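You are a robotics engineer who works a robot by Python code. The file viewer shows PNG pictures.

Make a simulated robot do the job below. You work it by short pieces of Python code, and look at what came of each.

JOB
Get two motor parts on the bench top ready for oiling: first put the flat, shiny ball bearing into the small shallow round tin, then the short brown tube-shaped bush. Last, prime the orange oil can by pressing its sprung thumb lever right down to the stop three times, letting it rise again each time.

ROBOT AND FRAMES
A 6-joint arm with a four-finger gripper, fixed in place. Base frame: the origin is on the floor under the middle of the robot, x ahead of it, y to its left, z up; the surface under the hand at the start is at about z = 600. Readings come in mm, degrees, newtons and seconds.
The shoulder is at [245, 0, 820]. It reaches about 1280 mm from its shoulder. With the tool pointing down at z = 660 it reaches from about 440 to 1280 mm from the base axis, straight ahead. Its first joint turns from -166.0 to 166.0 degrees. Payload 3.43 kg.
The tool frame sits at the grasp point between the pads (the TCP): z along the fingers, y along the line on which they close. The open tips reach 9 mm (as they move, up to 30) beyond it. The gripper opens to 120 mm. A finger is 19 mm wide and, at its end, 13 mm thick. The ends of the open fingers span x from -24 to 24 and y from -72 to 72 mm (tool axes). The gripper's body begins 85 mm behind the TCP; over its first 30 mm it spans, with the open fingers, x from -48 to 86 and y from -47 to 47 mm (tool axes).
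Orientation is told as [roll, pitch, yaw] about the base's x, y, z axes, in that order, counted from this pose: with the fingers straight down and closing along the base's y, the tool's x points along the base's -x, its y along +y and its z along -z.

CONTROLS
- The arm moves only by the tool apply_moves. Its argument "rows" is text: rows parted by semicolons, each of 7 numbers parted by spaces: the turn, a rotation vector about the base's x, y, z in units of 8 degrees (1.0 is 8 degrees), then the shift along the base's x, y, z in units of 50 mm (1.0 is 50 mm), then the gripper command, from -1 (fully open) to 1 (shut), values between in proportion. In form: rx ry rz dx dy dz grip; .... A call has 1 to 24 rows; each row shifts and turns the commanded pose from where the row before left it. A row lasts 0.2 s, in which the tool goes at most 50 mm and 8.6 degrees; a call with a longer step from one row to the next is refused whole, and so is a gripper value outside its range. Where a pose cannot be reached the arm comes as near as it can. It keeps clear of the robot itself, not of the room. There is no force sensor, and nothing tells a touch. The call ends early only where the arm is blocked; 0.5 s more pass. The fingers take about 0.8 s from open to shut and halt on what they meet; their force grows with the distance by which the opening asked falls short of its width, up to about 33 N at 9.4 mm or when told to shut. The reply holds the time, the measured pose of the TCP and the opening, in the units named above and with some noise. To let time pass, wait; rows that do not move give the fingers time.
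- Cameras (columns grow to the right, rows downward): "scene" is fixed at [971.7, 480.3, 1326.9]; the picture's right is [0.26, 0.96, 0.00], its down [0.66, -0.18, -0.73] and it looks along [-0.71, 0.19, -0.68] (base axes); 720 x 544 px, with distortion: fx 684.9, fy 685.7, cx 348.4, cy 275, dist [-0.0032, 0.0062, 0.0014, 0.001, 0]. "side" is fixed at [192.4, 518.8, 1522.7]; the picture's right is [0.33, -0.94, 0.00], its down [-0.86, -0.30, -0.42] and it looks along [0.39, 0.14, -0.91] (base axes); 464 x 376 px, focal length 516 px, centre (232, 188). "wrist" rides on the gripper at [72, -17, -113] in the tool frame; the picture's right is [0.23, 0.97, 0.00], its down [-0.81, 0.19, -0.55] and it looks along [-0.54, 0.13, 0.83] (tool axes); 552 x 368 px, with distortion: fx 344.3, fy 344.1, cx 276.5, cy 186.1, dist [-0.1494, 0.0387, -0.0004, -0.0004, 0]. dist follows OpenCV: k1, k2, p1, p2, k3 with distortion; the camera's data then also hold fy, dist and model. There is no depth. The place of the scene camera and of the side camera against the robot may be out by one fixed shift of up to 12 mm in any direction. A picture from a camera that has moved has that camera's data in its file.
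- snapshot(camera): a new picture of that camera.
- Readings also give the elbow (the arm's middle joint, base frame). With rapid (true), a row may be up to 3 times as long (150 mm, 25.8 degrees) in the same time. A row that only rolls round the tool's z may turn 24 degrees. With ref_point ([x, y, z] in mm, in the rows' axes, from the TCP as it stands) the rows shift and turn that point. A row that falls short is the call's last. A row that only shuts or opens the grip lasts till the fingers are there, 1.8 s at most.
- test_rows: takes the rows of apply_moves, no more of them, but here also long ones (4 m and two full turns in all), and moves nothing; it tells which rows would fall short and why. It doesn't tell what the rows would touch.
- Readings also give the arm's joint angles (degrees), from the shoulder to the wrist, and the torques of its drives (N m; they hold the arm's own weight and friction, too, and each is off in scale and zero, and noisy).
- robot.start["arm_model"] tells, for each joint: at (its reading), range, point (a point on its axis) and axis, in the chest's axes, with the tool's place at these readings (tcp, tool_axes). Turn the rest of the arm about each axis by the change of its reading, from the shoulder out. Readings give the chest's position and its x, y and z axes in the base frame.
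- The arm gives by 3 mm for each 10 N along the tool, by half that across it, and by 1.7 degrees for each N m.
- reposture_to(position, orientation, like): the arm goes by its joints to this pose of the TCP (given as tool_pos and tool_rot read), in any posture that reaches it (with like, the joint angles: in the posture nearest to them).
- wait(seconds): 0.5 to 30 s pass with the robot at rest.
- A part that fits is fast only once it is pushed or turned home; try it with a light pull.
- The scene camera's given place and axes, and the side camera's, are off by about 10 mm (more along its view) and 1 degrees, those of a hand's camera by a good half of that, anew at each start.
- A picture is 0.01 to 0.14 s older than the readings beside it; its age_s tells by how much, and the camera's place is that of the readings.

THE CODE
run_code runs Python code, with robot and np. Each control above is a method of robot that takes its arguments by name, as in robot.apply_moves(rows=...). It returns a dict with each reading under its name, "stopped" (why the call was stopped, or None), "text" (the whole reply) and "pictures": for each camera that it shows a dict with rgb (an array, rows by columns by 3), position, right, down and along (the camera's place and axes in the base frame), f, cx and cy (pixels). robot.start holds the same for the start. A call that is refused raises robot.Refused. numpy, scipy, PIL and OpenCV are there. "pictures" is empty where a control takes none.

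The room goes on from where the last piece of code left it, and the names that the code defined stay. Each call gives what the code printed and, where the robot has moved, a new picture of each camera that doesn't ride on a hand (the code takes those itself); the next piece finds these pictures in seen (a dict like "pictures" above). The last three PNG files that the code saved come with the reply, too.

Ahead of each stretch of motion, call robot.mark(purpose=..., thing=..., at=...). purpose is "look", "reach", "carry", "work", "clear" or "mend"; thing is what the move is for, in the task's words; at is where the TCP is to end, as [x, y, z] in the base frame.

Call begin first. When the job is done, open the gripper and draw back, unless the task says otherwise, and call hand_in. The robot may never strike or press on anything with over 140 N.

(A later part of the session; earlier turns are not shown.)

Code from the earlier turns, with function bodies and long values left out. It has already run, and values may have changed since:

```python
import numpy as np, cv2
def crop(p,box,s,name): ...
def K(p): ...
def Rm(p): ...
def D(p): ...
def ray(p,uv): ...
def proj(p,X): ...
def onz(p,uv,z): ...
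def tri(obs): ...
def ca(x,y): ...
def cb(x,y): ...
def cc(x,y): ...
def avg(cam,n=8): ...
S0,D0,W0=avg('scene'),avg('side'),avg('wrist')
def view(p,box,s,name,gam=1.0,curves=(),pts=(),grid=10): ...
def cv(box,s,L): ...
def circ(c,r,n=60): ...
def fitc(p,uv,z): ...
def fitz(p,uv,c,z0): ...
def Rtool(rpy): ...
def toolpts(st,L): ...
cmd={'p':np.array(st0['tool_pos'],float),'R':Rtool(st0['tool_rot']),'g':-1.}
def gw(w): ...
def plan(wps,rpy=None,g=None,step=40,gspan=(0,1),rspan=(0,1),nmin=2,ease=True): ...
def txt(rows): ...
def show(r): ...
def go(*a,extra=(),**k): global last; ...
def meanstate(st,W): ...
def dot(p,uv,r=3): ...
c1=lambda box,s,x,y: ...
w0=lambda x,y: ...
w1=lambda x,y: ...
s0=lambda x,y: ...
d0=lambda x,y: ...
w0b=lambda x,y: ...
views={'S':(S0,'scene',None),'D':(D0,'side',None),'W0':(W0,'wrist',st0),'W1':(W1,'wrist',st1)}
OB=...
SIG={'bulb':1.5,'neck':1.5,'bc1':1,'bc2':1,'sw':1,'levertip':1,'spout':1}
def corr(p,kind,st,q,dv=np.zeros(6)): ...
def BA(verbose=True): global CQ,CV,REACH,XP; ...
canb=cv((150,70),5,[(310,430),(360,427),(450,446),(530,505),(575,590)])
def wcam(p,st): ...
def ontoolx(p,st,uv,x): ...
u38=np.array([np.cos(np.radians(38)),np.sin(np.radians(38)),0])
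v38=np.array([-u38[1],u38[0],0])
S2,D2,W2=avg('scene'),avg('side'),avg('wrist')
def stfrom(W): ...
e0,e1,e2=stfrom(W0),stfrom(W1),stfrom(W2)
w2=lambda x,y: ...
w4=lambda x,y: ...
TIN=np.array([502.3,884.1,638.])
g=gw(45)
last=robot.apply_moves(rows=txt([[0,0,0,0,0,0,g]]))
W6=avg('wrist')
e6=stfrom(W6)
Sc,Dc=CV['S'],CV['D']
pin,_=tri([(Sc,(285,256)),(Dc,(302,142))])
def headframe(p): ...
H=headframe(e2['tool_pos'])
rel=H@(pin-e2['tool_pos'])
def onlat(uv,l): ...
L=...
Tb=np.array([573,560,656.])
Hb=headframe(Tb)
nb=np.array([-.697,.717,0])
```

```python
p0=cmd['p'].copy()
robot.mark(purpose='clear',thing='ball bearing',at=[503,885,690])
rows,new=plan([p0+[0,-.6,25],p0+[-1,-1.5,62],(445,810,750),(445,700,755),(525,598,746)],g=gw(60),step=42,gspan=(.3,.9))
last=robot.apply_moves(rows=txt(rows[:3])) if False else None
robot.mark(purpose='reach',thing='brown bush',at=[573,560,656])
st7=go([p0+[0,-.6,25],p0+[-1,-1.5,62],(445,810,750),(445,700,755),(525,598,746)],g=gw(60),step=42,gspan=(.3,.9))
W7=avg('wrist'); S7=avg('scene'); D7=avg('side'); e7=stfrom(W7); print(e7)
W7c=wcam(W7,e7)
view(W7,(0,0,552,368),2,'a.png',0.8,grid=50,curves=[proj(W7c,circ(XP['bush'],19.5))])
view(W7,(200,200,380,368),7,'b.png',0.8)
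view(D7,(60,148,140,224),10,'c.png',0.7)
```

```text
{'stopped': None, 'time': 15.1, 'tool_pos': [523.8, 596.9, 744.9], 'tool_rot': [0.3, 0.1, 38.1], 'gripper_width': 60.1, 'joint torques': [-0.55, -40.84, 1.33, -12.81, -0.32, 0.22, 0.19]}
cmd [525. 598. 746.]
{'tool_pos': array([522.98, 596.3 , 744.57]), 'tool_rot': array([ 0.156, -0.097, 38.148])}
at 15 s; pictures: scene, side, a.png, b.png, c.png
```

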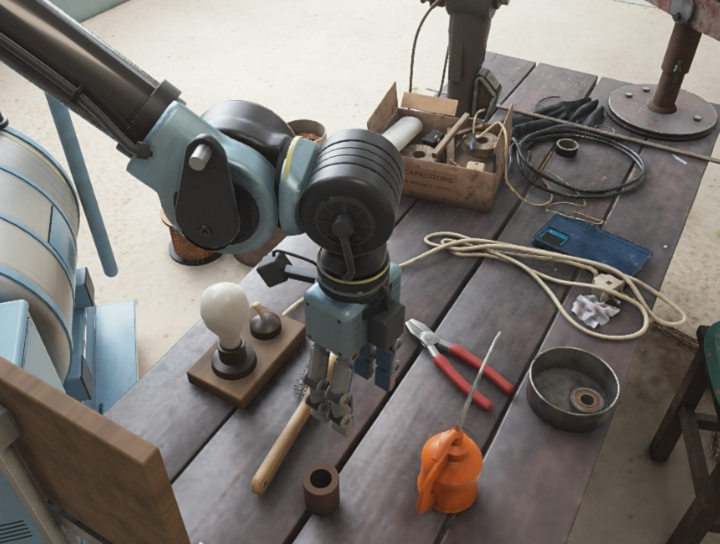

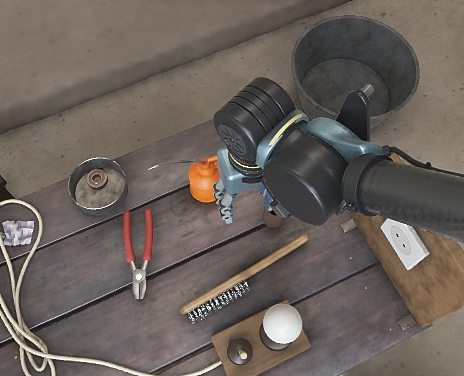

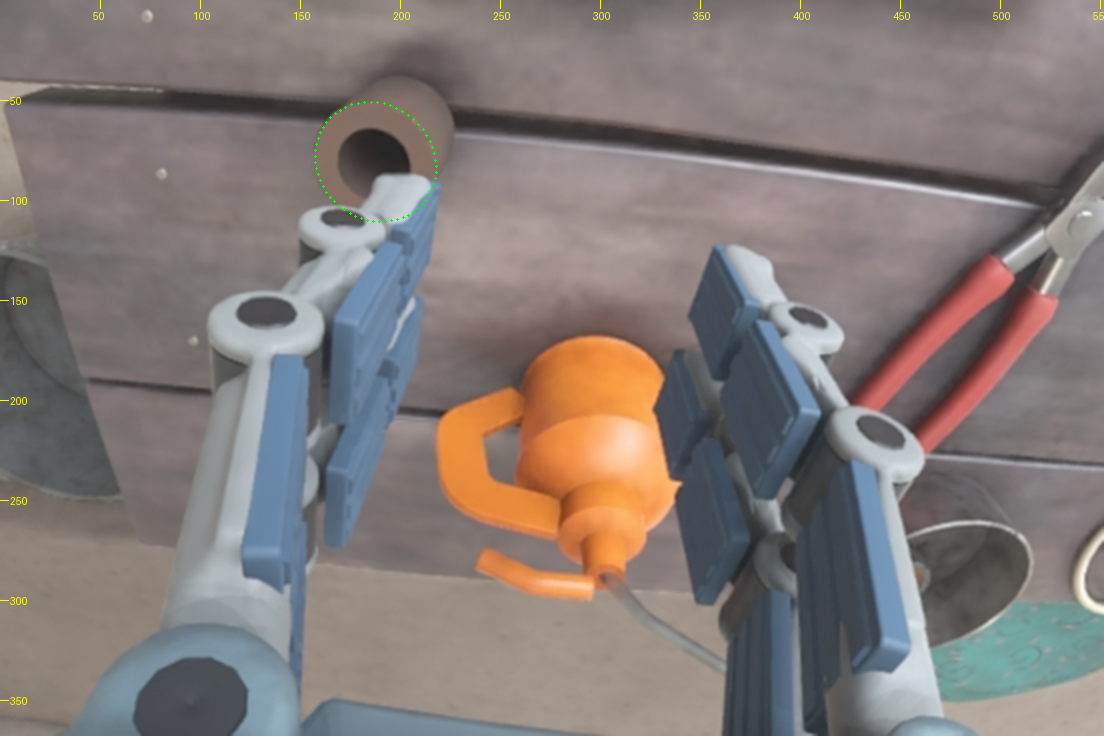

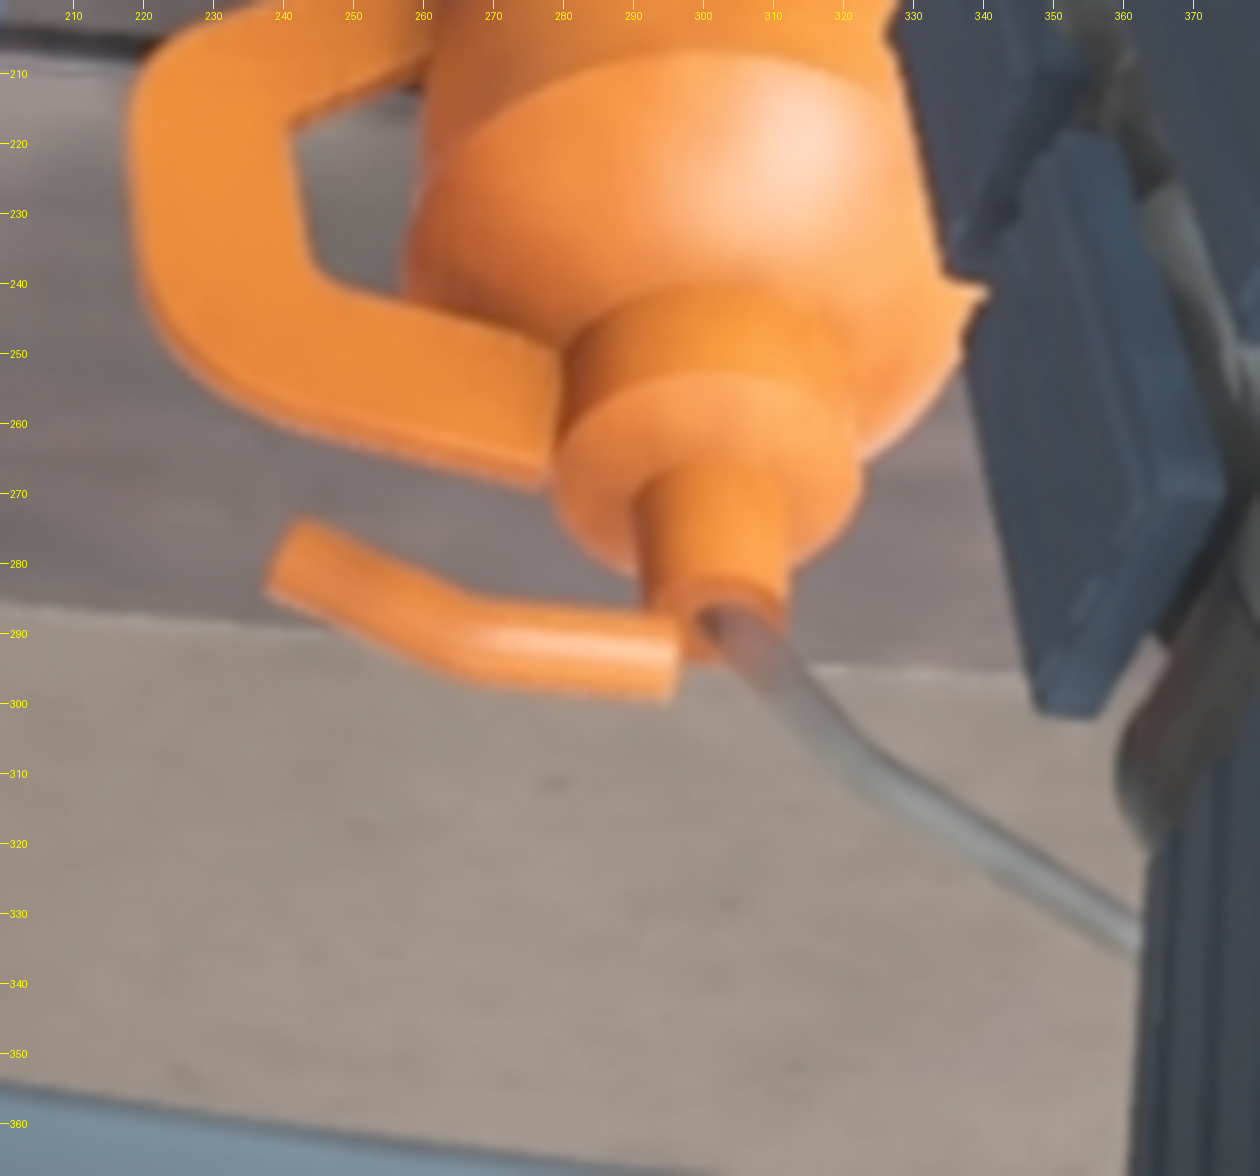

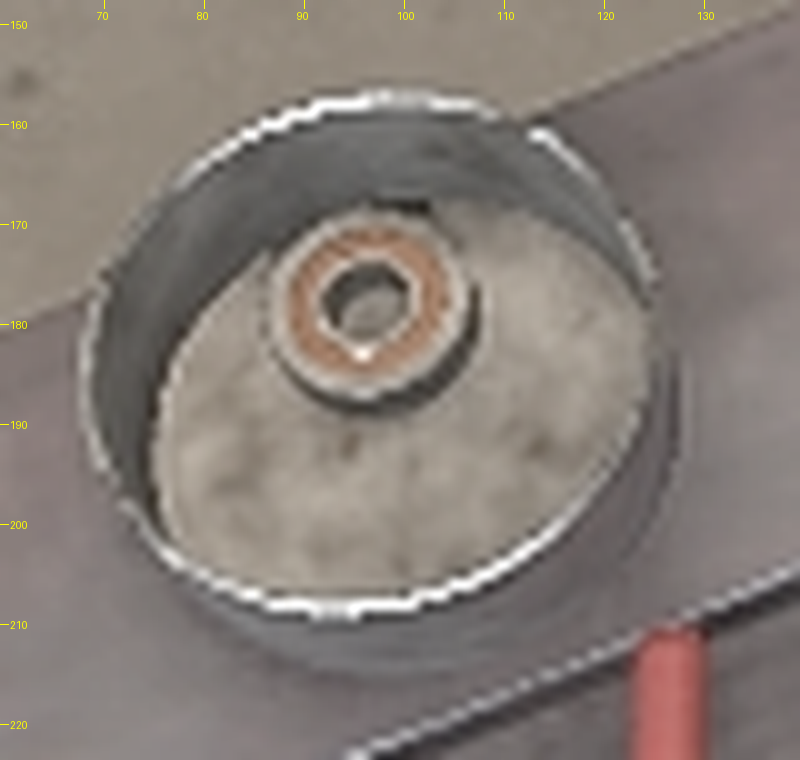

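```python
BU=np.array([560.4,550.8,642.7]); T=BU+16*u38; T[2]=655.5
off=np.array([2.2,.6,.8])
robot.mark(purpose='reach',thing='brown bush',at=T.round(1).tolist())
st8=go([T+off+[-4,3,48],T+off+[0,0,22],T+off],g=gw(54),step=30)
W8=avg('wrist'); e8=stfrom(W8); print(e8,T)
W8c=wcam(W8,e8)
view(W8,(130,30,430,300),4,'a.png',0.8,curves=[proj(W8c,circ(BU,19.5))])
```

```text
{'stopped': None, 'time': 16.9, 'tool_pos': [575.0, 563.8, 655.6], 'tool_rot': [0.1, -0.1, 38.2], 'gripper_width': 53.8, 'joint torques': [0.03, -43.86, 1.81, -11.38, -0.26, 0.17, 0.08]}
cmd [575.2 561.3 656.3]
{'tool_pos': array([574.14, 562.43, 655.67]), 'tool_rot': array([ 1.7000e-02, -2.9100e-01,  3.8157e+01])} [573.00817206 560.65058361 655.5       ]
at 17 s; pictures: scene, side, a.png
```

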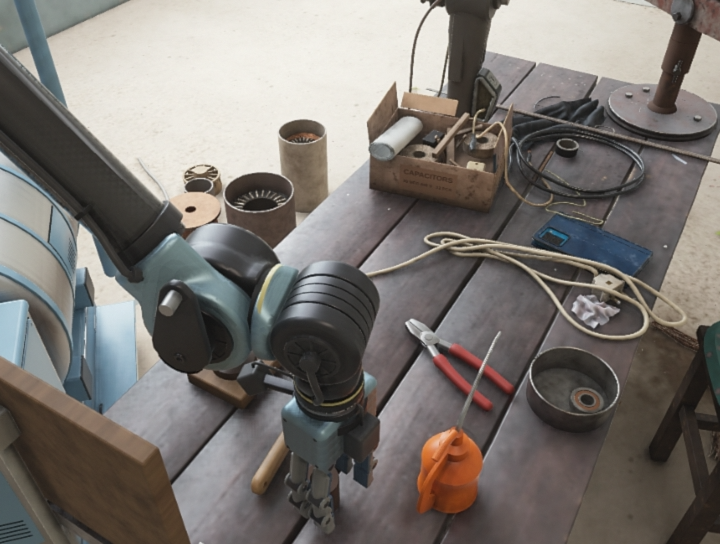

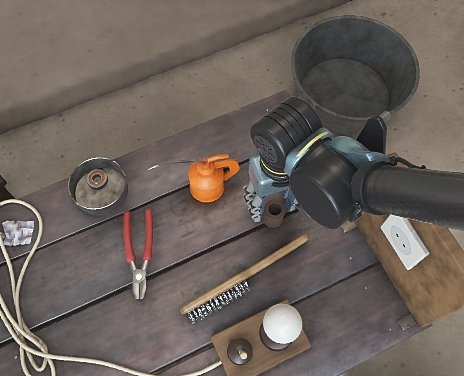

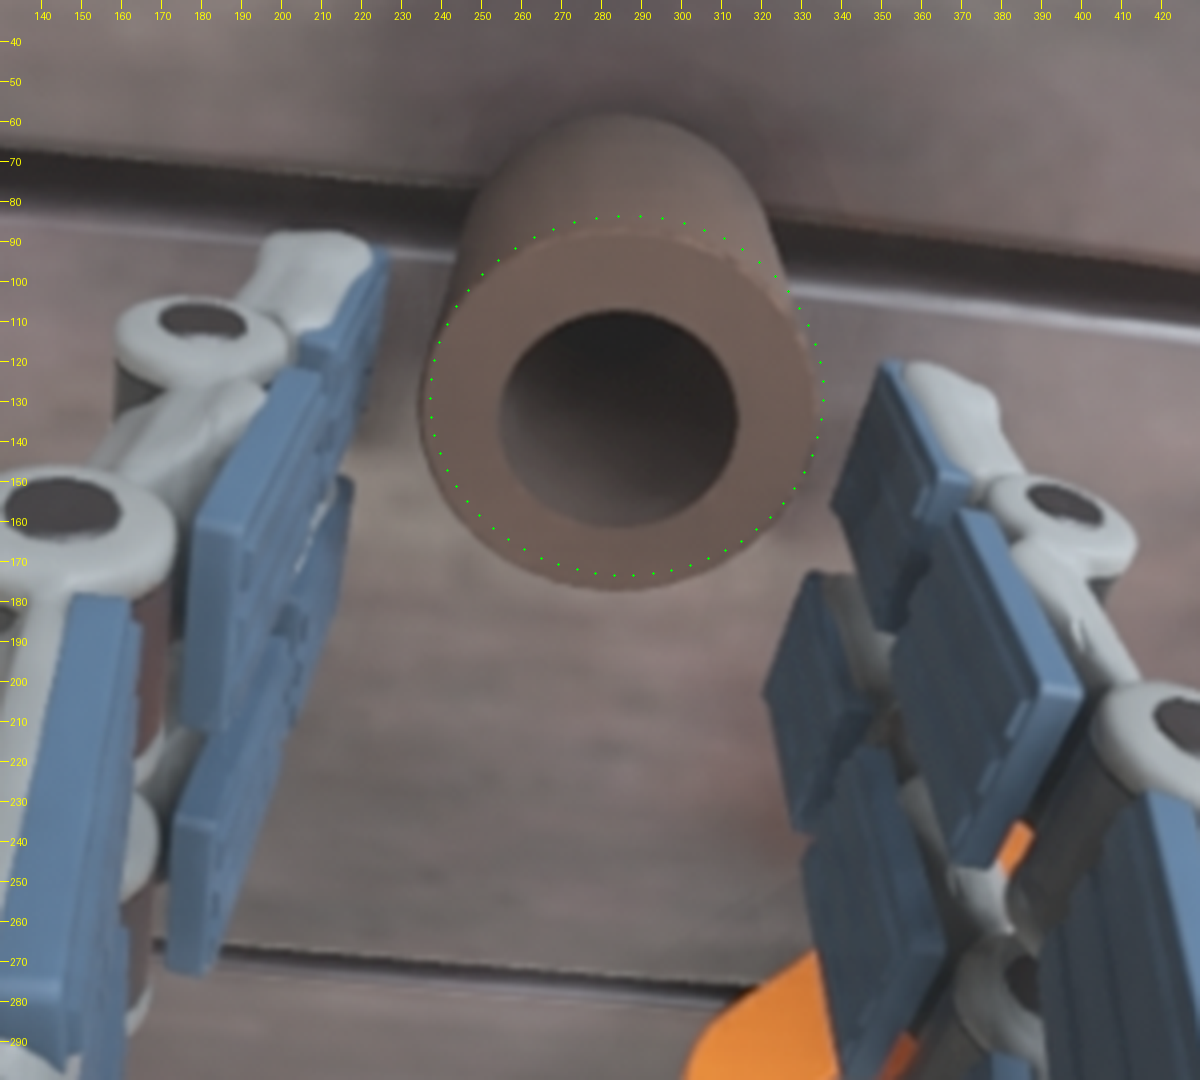

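```python
top=cv((130,30),4,[(418,410),(480,275),(622,228),(760,280),(817,415),(760,535),(620,591),(475,535)])
for z in (642.7,644): 
    c,e=fitc(W8c,top,z); print(c,e,Rtool(e8['tool_rot']).T@(np.r_[c[:2],z]-e8['tool_pos']))
```

```text
[562.  551.3  19.9] 0.16 [16.4879149  -1.25525784 12.88605408]
[561.7 550.8  19.7] 0.16 [17.02611078 -1.46268616 11.58324224]
at 17 s; pictures: none, as the robot has not moved
```

```python
g=gw(28)
st9=go([cmd['p']-1.3*v38],g=gw(45),nmin=2,extra=[[0,0,0,0,0,0,g]])
W9=avg('wrist'); e9=stfrom(W9); print(e9)
view(W9,(130,30,430,300),4,'a.png',0.8)
bb=[(onz(Dc,c1((60,148),10,368,303),z),onz(Sc,(587.3,399.6),z)) for z in (610.5,613.5)]; print(bb)
view(S7,(515,335,635,445),9,'b.png',0.7)
```

```text
{'stopped': None, 'time': 18.3, 'tool_pos': [574.4, 560.7, 655.2], 'tool_rot': [0.1, 0.0, 38.2], 'gripper_width': 39.7, 'joint torques': [-1.42, -42.48, 1.61, -10.93, -0.17, 0.15, 0.2]}
cmd [576.  560.2 656.3]
{'tool_pos': array([574.28, 560.84, 654.77]), 'tool_rot': array([-2.6000e-02, -1.3700e-01,  3.8228e+01])}
[(array([519.87865797, 899.64163852, 610.5       ]), array([517.52729648, 901.72517719, 610.5       ])), (array([518.80304654, 898.37561728, 613.5       ]), array([519.42163156, 899.90956113, 613.5       ]))]
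at 18 s; pictures: scene, side, a.png, b.png
```

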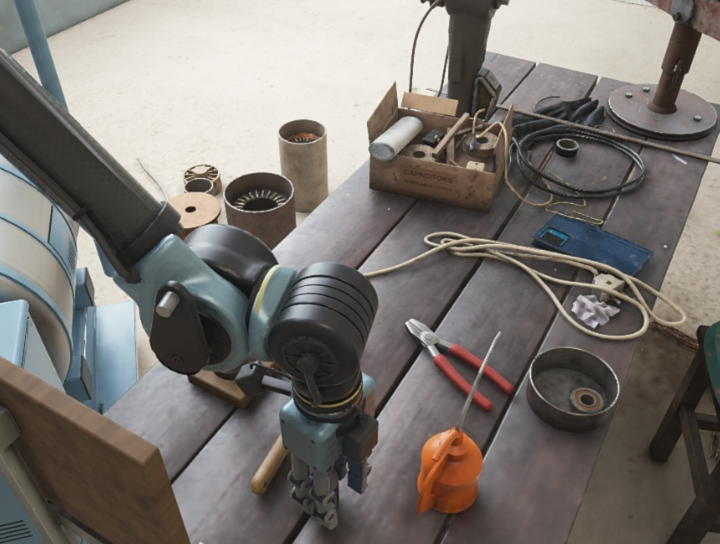

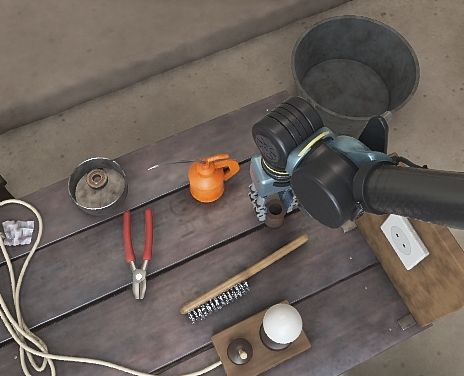

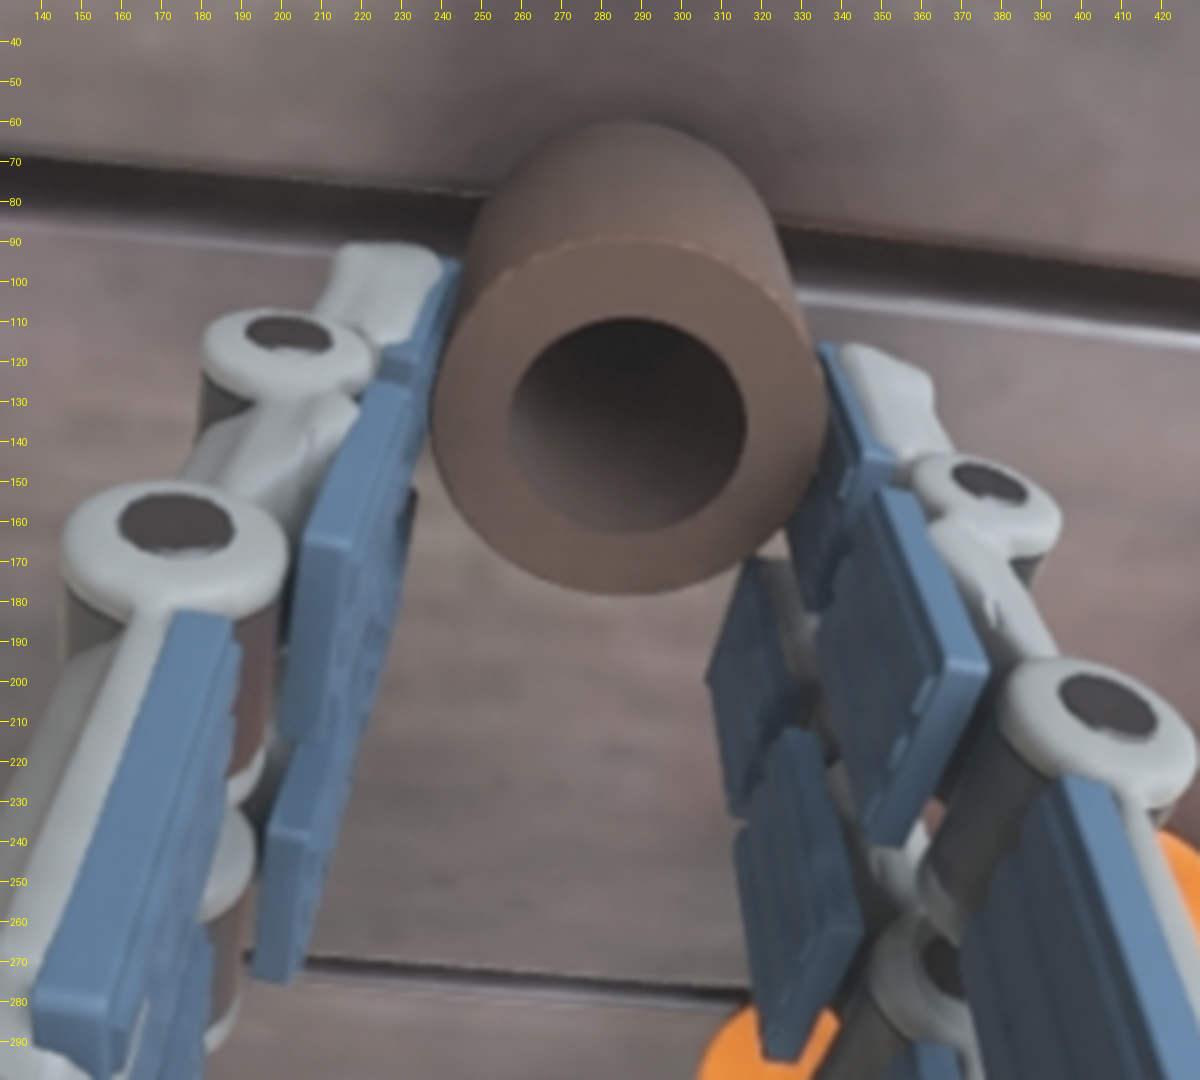

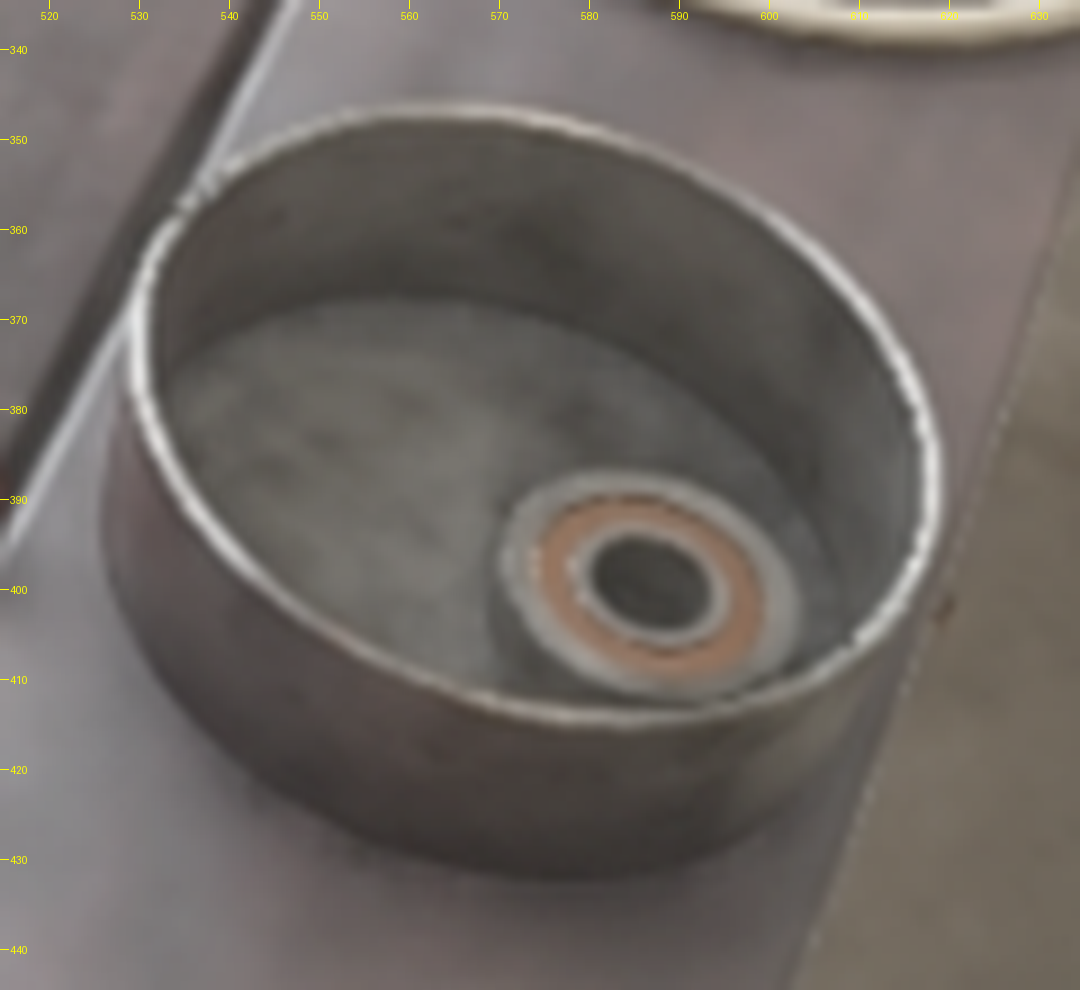

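```python
T=np.array([497.9,879.2,658.6]); off=np.array([3.2,1.5,0])
robot.mark(purpose='carry',thing='brown bush',at=T.tolist())
st10=go([cmd['p']+[-4,3,50],(470,650,750),(445,800,752),T+off+[0,0,50]],step=42)
W10=avg('wrist'); S10=avg('scene'); e10=stfrom(W10); print(e10)
W10c=wcam(W10,e10)
view(W10,(150,5,410,240),5,'a.png',0.8,curves=[proj(W10c,circ(TIN,53.2)),proj(W10c,circ([519,899,613],20))])
view(S10,(510,290,640,445),6,'b.png',0.6)
```

```text
{'stopped': None, 'time': 21.5, 'tool_pos': [499.8, 882.4, 710.3], 'tool_rot': [0.2, -0.1, 38.2], 'gripper_width': 39.7, 'joint torques': [-0.83, -66.15, 1.21, -15.78, -0.1, 0.27, 0.15]}
cmd [501.1 880.7 708.6]
{'tool_pos': array([499.  , 881.59, 709.19]), 'tool_rot': array([ 0.098, -0.21 , 38.078])}
at 22 s; pictures: scene, side, a.png, b.png
```

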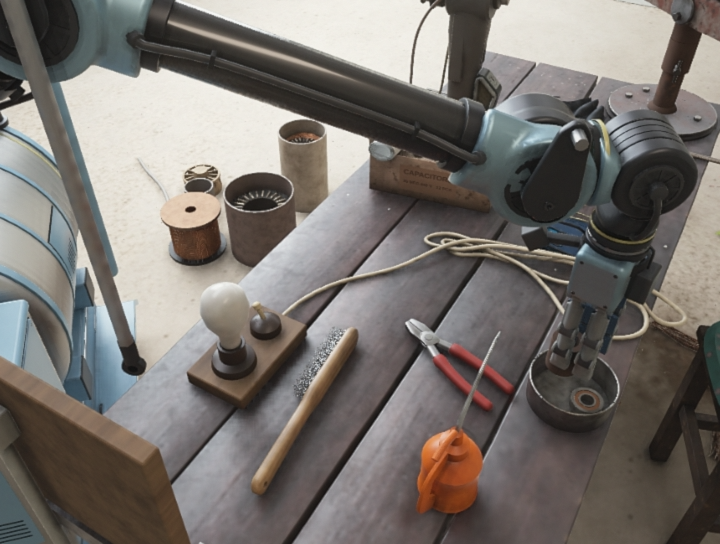

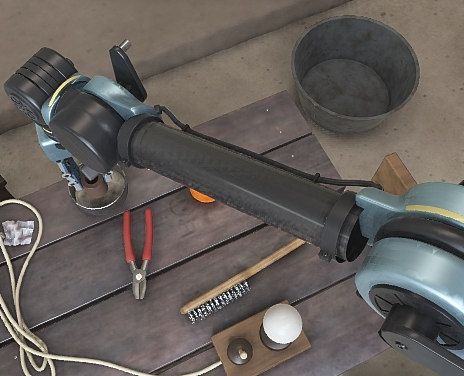

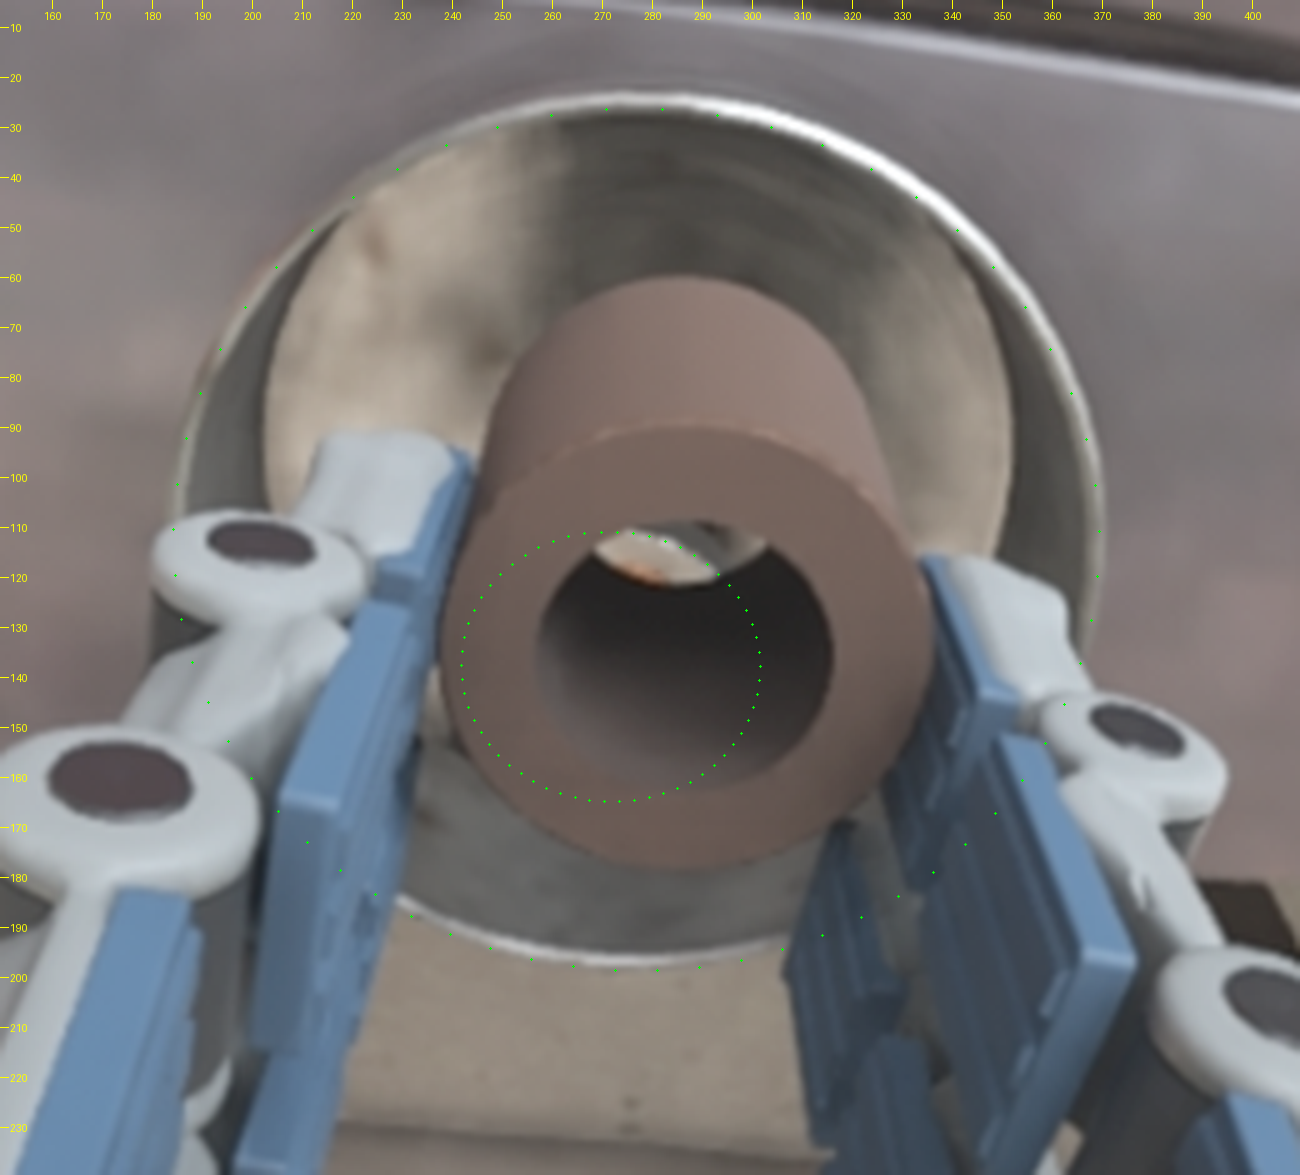

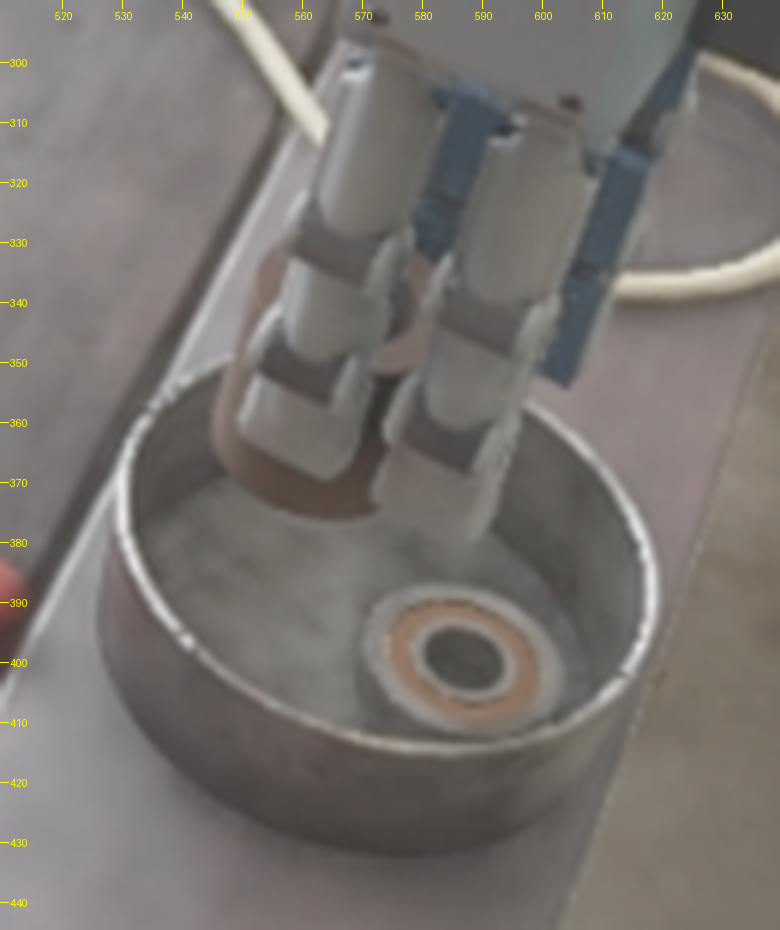

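```python
st11=go([cmd['p']+[-1.6,-2.8,-18],cmd['p']+[-1.6,-2.8,-51]],step=18)
W11=avg('wrist'); S11=avg('scene'); e11=stfrom(W11); print(e11)
view(W11,(130,5,430,260),4,'a.png',0.8)
view(S11,(510,310,640,445),6,'b.png',0.6)
```

```text
{'stopped': None, 'time': 22.5, 'tool_pos': [498.0, 882.0, 658.5], 'tool_rot': [0.1, 0.0, 38.2], 'gripper_width': 39.7, 'joint torques': [-0.1, -63.95, 0.79, -13.41, -0.38, -0.24, 0.11]}
cmd [499.5 877.9 657.6]
{'tool_pos': array([495.91, 880.44, 657.6 ]), 'tool_rot': array([ 0.125, -0.048, 38.083])}
at 22 s; pictures: scene, side, a.png, b.png
```

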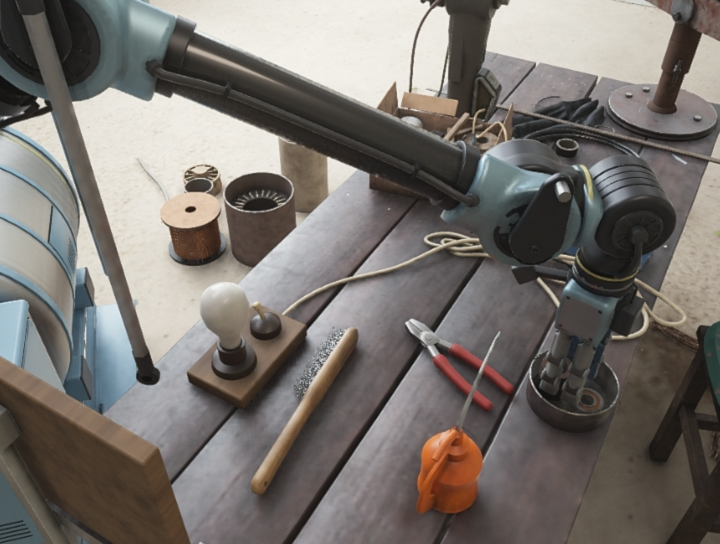

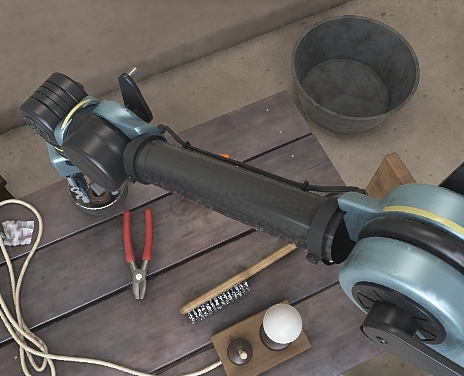

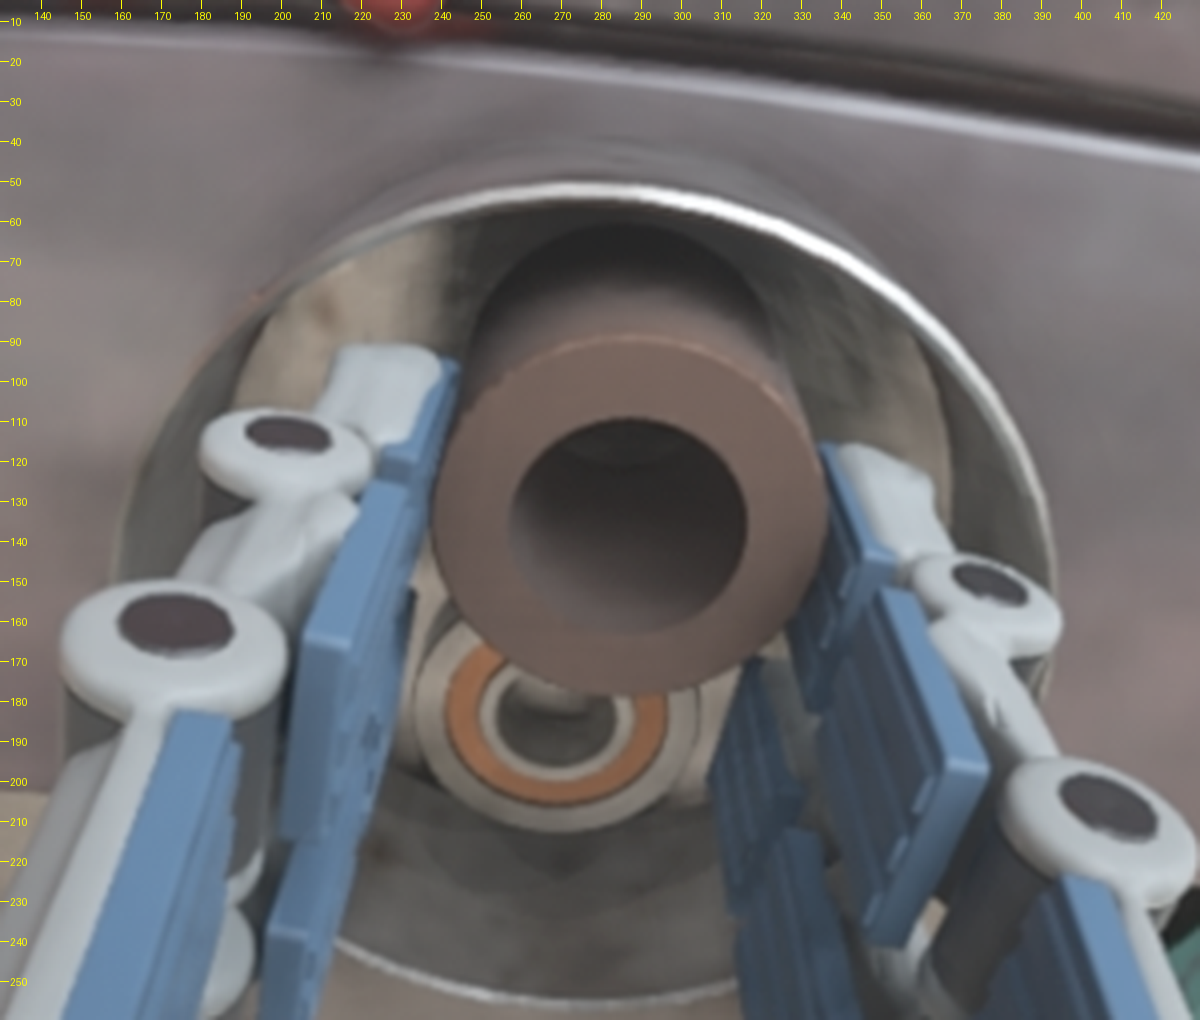

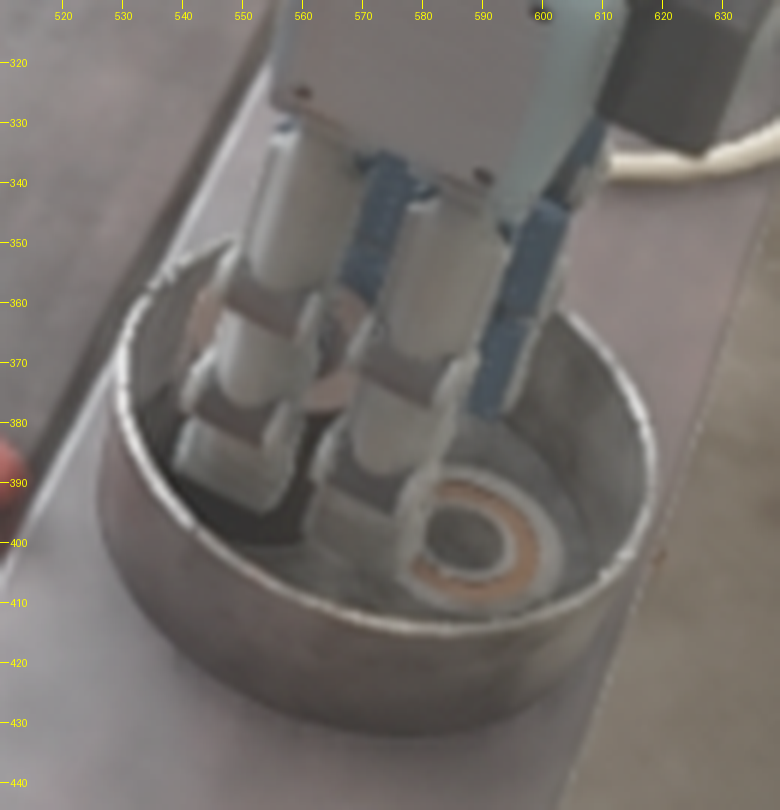

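```python
robot.mark(purpose='clear',thing='brown bush',at=[497,880,720])
g=gw(45); last=robot.apply_moves(rows=txt([[0,0,0,0,0,0,g]])); cmd['g']=g; show(last)
W12=avg('wrist'); view(W12,(130,5,430,260),3,'a.png',0.8)
w7=lambda x,y:c1((200,200),7,x,y)
view(S0,(410,415,490,520),11,'b.png',0.9)
view(D0,(180,145,245,205),15,'c.png',1.0)
```

```text
{'stopped': None, 'time': 23.1, 'tool_pos': [497.6, 880.4, 657.5], 'tool_rot': [0.2, 0.0, 38.2], 'gripper_width': 45.3, 'joint torques': [-1.34, -65.04, 0.82, -14.74, -0.29, 0.12, 0.13]}
at 23 s; pictures: scene, side, a.png, b.png, c.png
```

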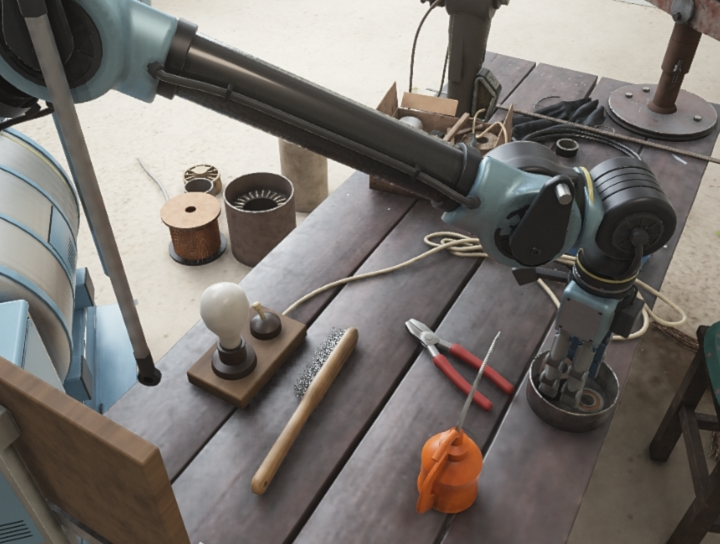

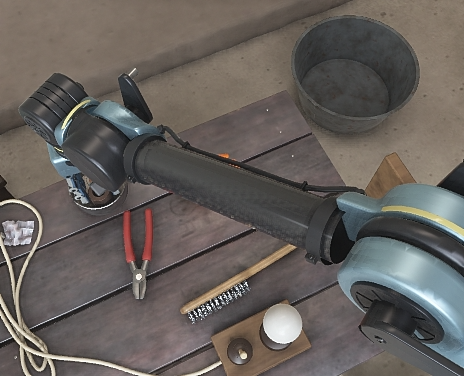

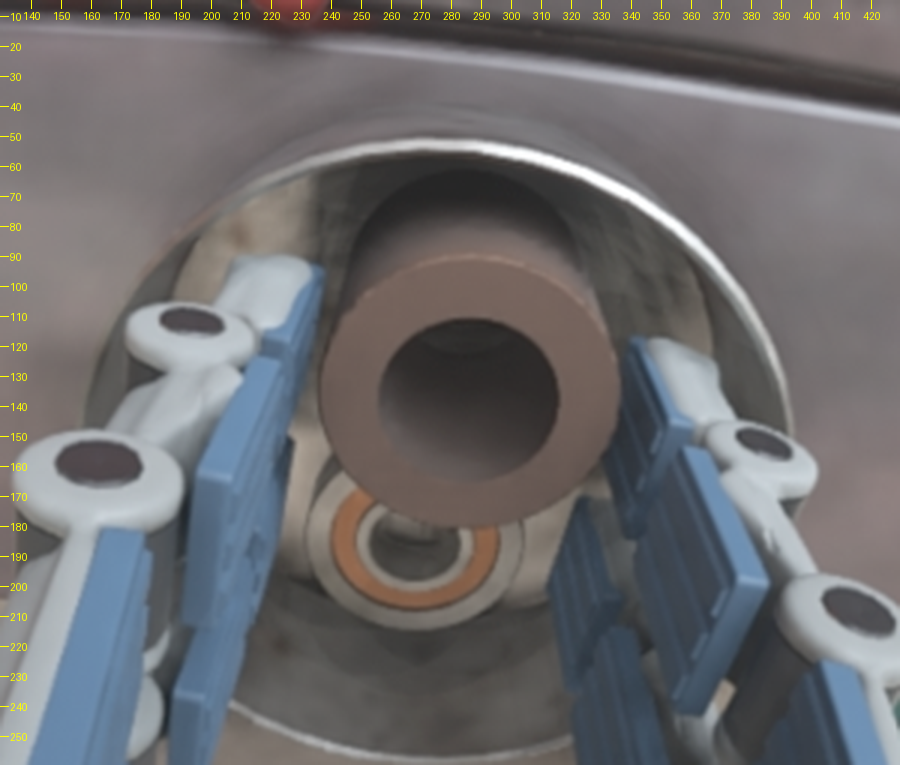

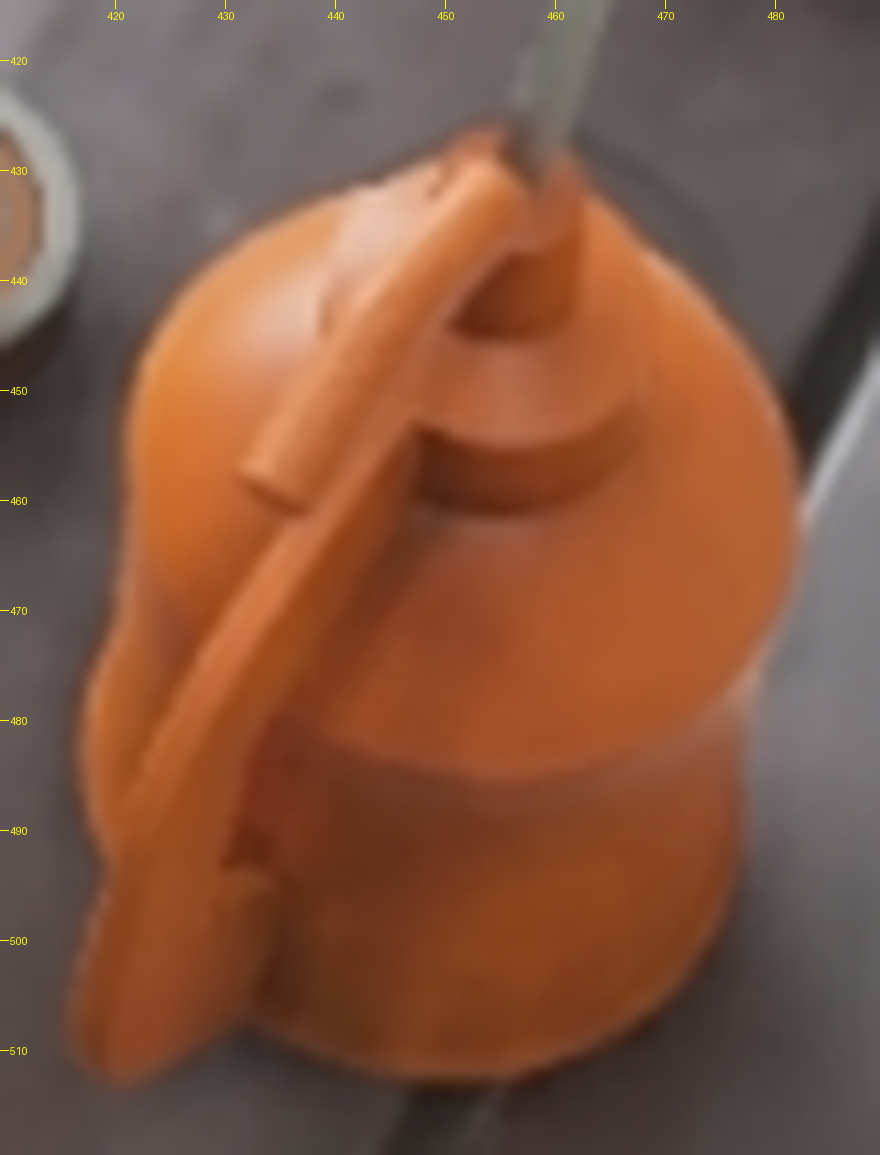

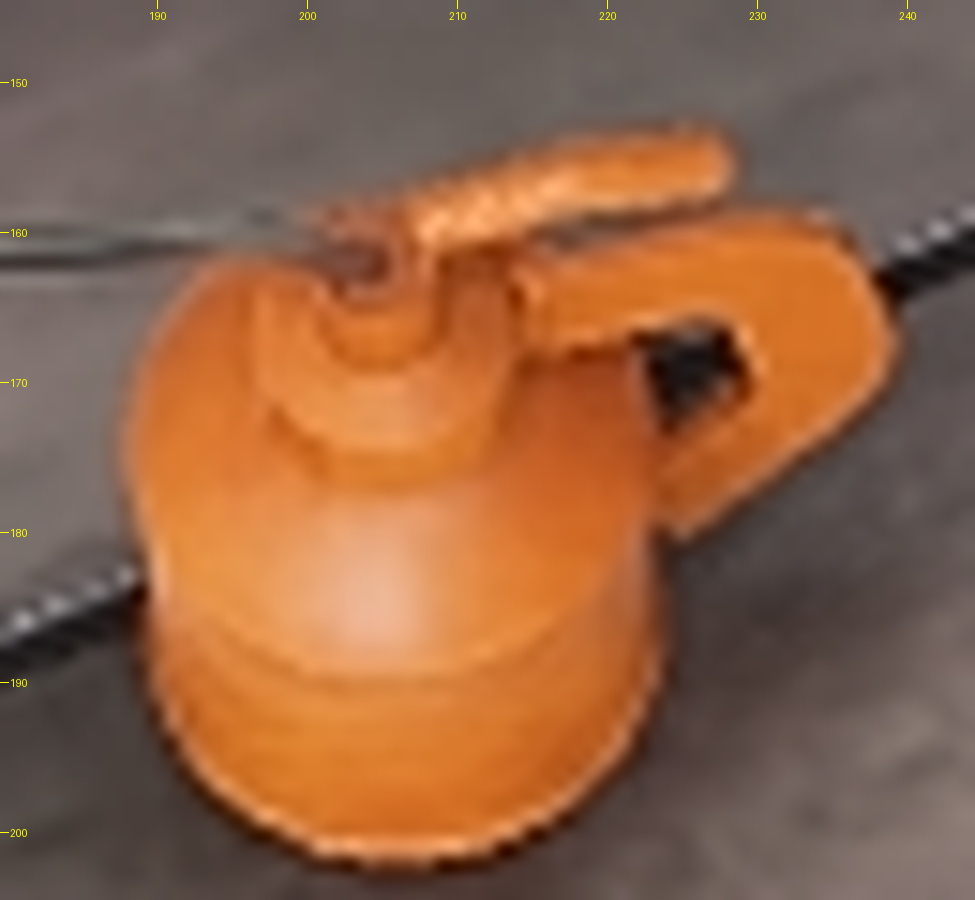

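```python
views['W7']=(W7,'wrist',e7)
sc=lambda x,y:c1((410,415),11,x,y); dc=lambda x,y:c1((180,145),15,x,y)
OB['levertip']={'S':sc(275,490),'D':dc(733,163),'W0':w0(571,916),'W7':w7(282,557)}
OB['leverroot']={'S':sc(505,185),'D':dc(415,222),'W0':w0(696,905),'W1':w1(749,1216),'W7':w7(677,660)}; SIG['leverroot']=1
OB['n3']['W7']=dot(W7,w0b(193,341)); OB['n4']['W7']=dot(W7,w0b(161,174))
OB['n6']={'W7':dot(W7,w0b(147,17)),'D':dot(D0,(325,214))}
OB['pivot']['W7']=w0b(1081,222)
OB['bush']['W7']=w0b(374,163)
OB['neck']['W7']=w7(718,620)
BA(1)
Sc,Dc=CV['S'],CV['D']
print('can base',fitc(CV['W1'],canb,598.8),fitc(Sc,cv((410,415),11,[(260,1025),(350,1070),(460,1085),(580,1060),(690,985),(742,880)]),598.8))
print('cap',fitc(CV['W7'],cv((200,200),7,[(555,470),(600,405),(705,371),(820,405),(864,480),(820,555),(590,553)]),687))
print('shoulder',fitc(Sc,cv((410,415),11,[(340,745),(490,778),(650,745),(760,650),(802,520),(128,430),(160,310)]),655))
```

```text
bearing [506.  660.1 609.2] {'S': [0.1, -0.1], 'D': [0.2, 0.2], 'W0': [-0.3, 0.1], 'W1': [0.1, 0.3], 'W2': [-0.0, -0.1]}
bush [560.4 550.5 642.5] {'S': [0.6, -0.0], 'D': [0.4, -0.1], 'W0': [-0.1, -0.1], 'W1': [-0.1, -0.2], 'W7': [0.0, 0.1]}
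pivot [365.7 744.4 608.8] {'S': [0.1, 0.3], 'D': [-0.3, 0.8], 'W0': [0.3, 1.1], 'W1': [-0.2, -0.3], 'W7': [0.2, 0.2]}
spout [508.4 763.2 763.7] {'S': [0.1, -0.3], 'D': [0.2, -0.5], 'W0': [-0.1, -0.6]}
n1 [789.1 635.5 598.6] {'D': [-0.2, -0.1], 'W0': [0.0, -0.1], 'W1': [-0.1, -0.1]}
n2 [746.7 593.5 598.5] {'D': [-0.0, 0.1], 'W0': [-0.4, -0.3], 'W1': [0.0, 0.2]}
n3 [701.9 553.9 598.5] {'D': [0.1, -0.0], 'W0': [0.1, 0.1], 'W1': [0.0, -0.0], 'W7': [-0.0, -0.0]}
n4 [645.9 498.4 598.3] {'D': [0.1, 0.1], 'W0': [0.1, 0.2], 'W7': [0.0, -0.0]}
n5 [171.5 887.3 598.6] {'D': [0.3, -0.2], 'W0': [0.3, -0.2]}
sw [295.3 522.7 660.1] {'S': [0.6, -0.1], 'D': [0.0, 0.1], 'W0': [-0.5, -0.1]}
bulb [353.  480.4 721.7] {'S': [0.3, -0.3], 'D': [0.4, -0.6], 'W0': [-0.2, -0.5]}
bc1 [309.  584.8 616.5] {'S': [-0.7, 0.1], 'D': [-0.7, -0.5], 'W0': [0.0, -0.1]}
bc2 [353.6 419.2 617.6] {'S': [0.4, -0.0], 'W0': [-0.4, -0.1]}
neck [579.5 693.5 703.5] {'S': [-1.1, 1.4], 'W1': [0.2, 0.6], 'D': [0.2, 0.4], 'W7': [0.6, 0.1]}
levertip [605.5 658.6 704.9] {'S': [-0.5, 0.1], 'D': [-0.7, -0.4], 'W0': [0.5, 0.1], 'W7': [-0.2, -0.1]}
tinspot1 [511.4 906.2 599.5] {'S': [-0.1, 0.0], 'D': [-0.1, -0.1]}
tinspot2 [494.7 894.6 599.6] {'S': [-0.1, 0.0], 'D': [-0.2, -0.1]}
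leverroot [582.6 689.5 709.1] {'S': [-0.4, 0.2], 'D': [-0.3, 0.2], 'W0': [-0.4, -0.8], 'W1': [0.3, 0.6], 'W7': [-0.3, -0.1]}
n6 [600.6 459.4 598.5] {'W7': [-0.0, 0.0], 'D': [-0.1, 0.0]}
cost 24.9159321223652 {'scene': array([-1.506e+01, -1.500e-01, -2.081e+01,  2.000e-02,  5.200e-01,
        7.500e-01]), 'side': array([ 0.57, -3.91, -0.78, -0.58, -0.12,  0.09]), 'wrist': array([ 1.16,  1.04,  0.1 ,  0.64, -0.11,  0.56])} {'54': np.float64(28.66727526639093), '62': np.float64(27.506356904449152), 'open': np.float64(8.9281654026799)} sd {'54': np.float64(0.9054097820484515), '62': np.float64(0.8448819356112451), 'open': np.float64(0.4958549697852674)} [0.52728277 0.54177743 1.13407403]
can base (array([579.3, 693.1,  33.5]), np.float64(0.21)) (array([580.7, 693.6,  33.4]), np.float64(0.23))
cap (array([579., 692.,  16.]), np.float64(0.35))
shoulder (array([579.2, 692.4,  33.5]), np.float64(0.54))
at 23 s; pictures: none, as the robot has not moved
```

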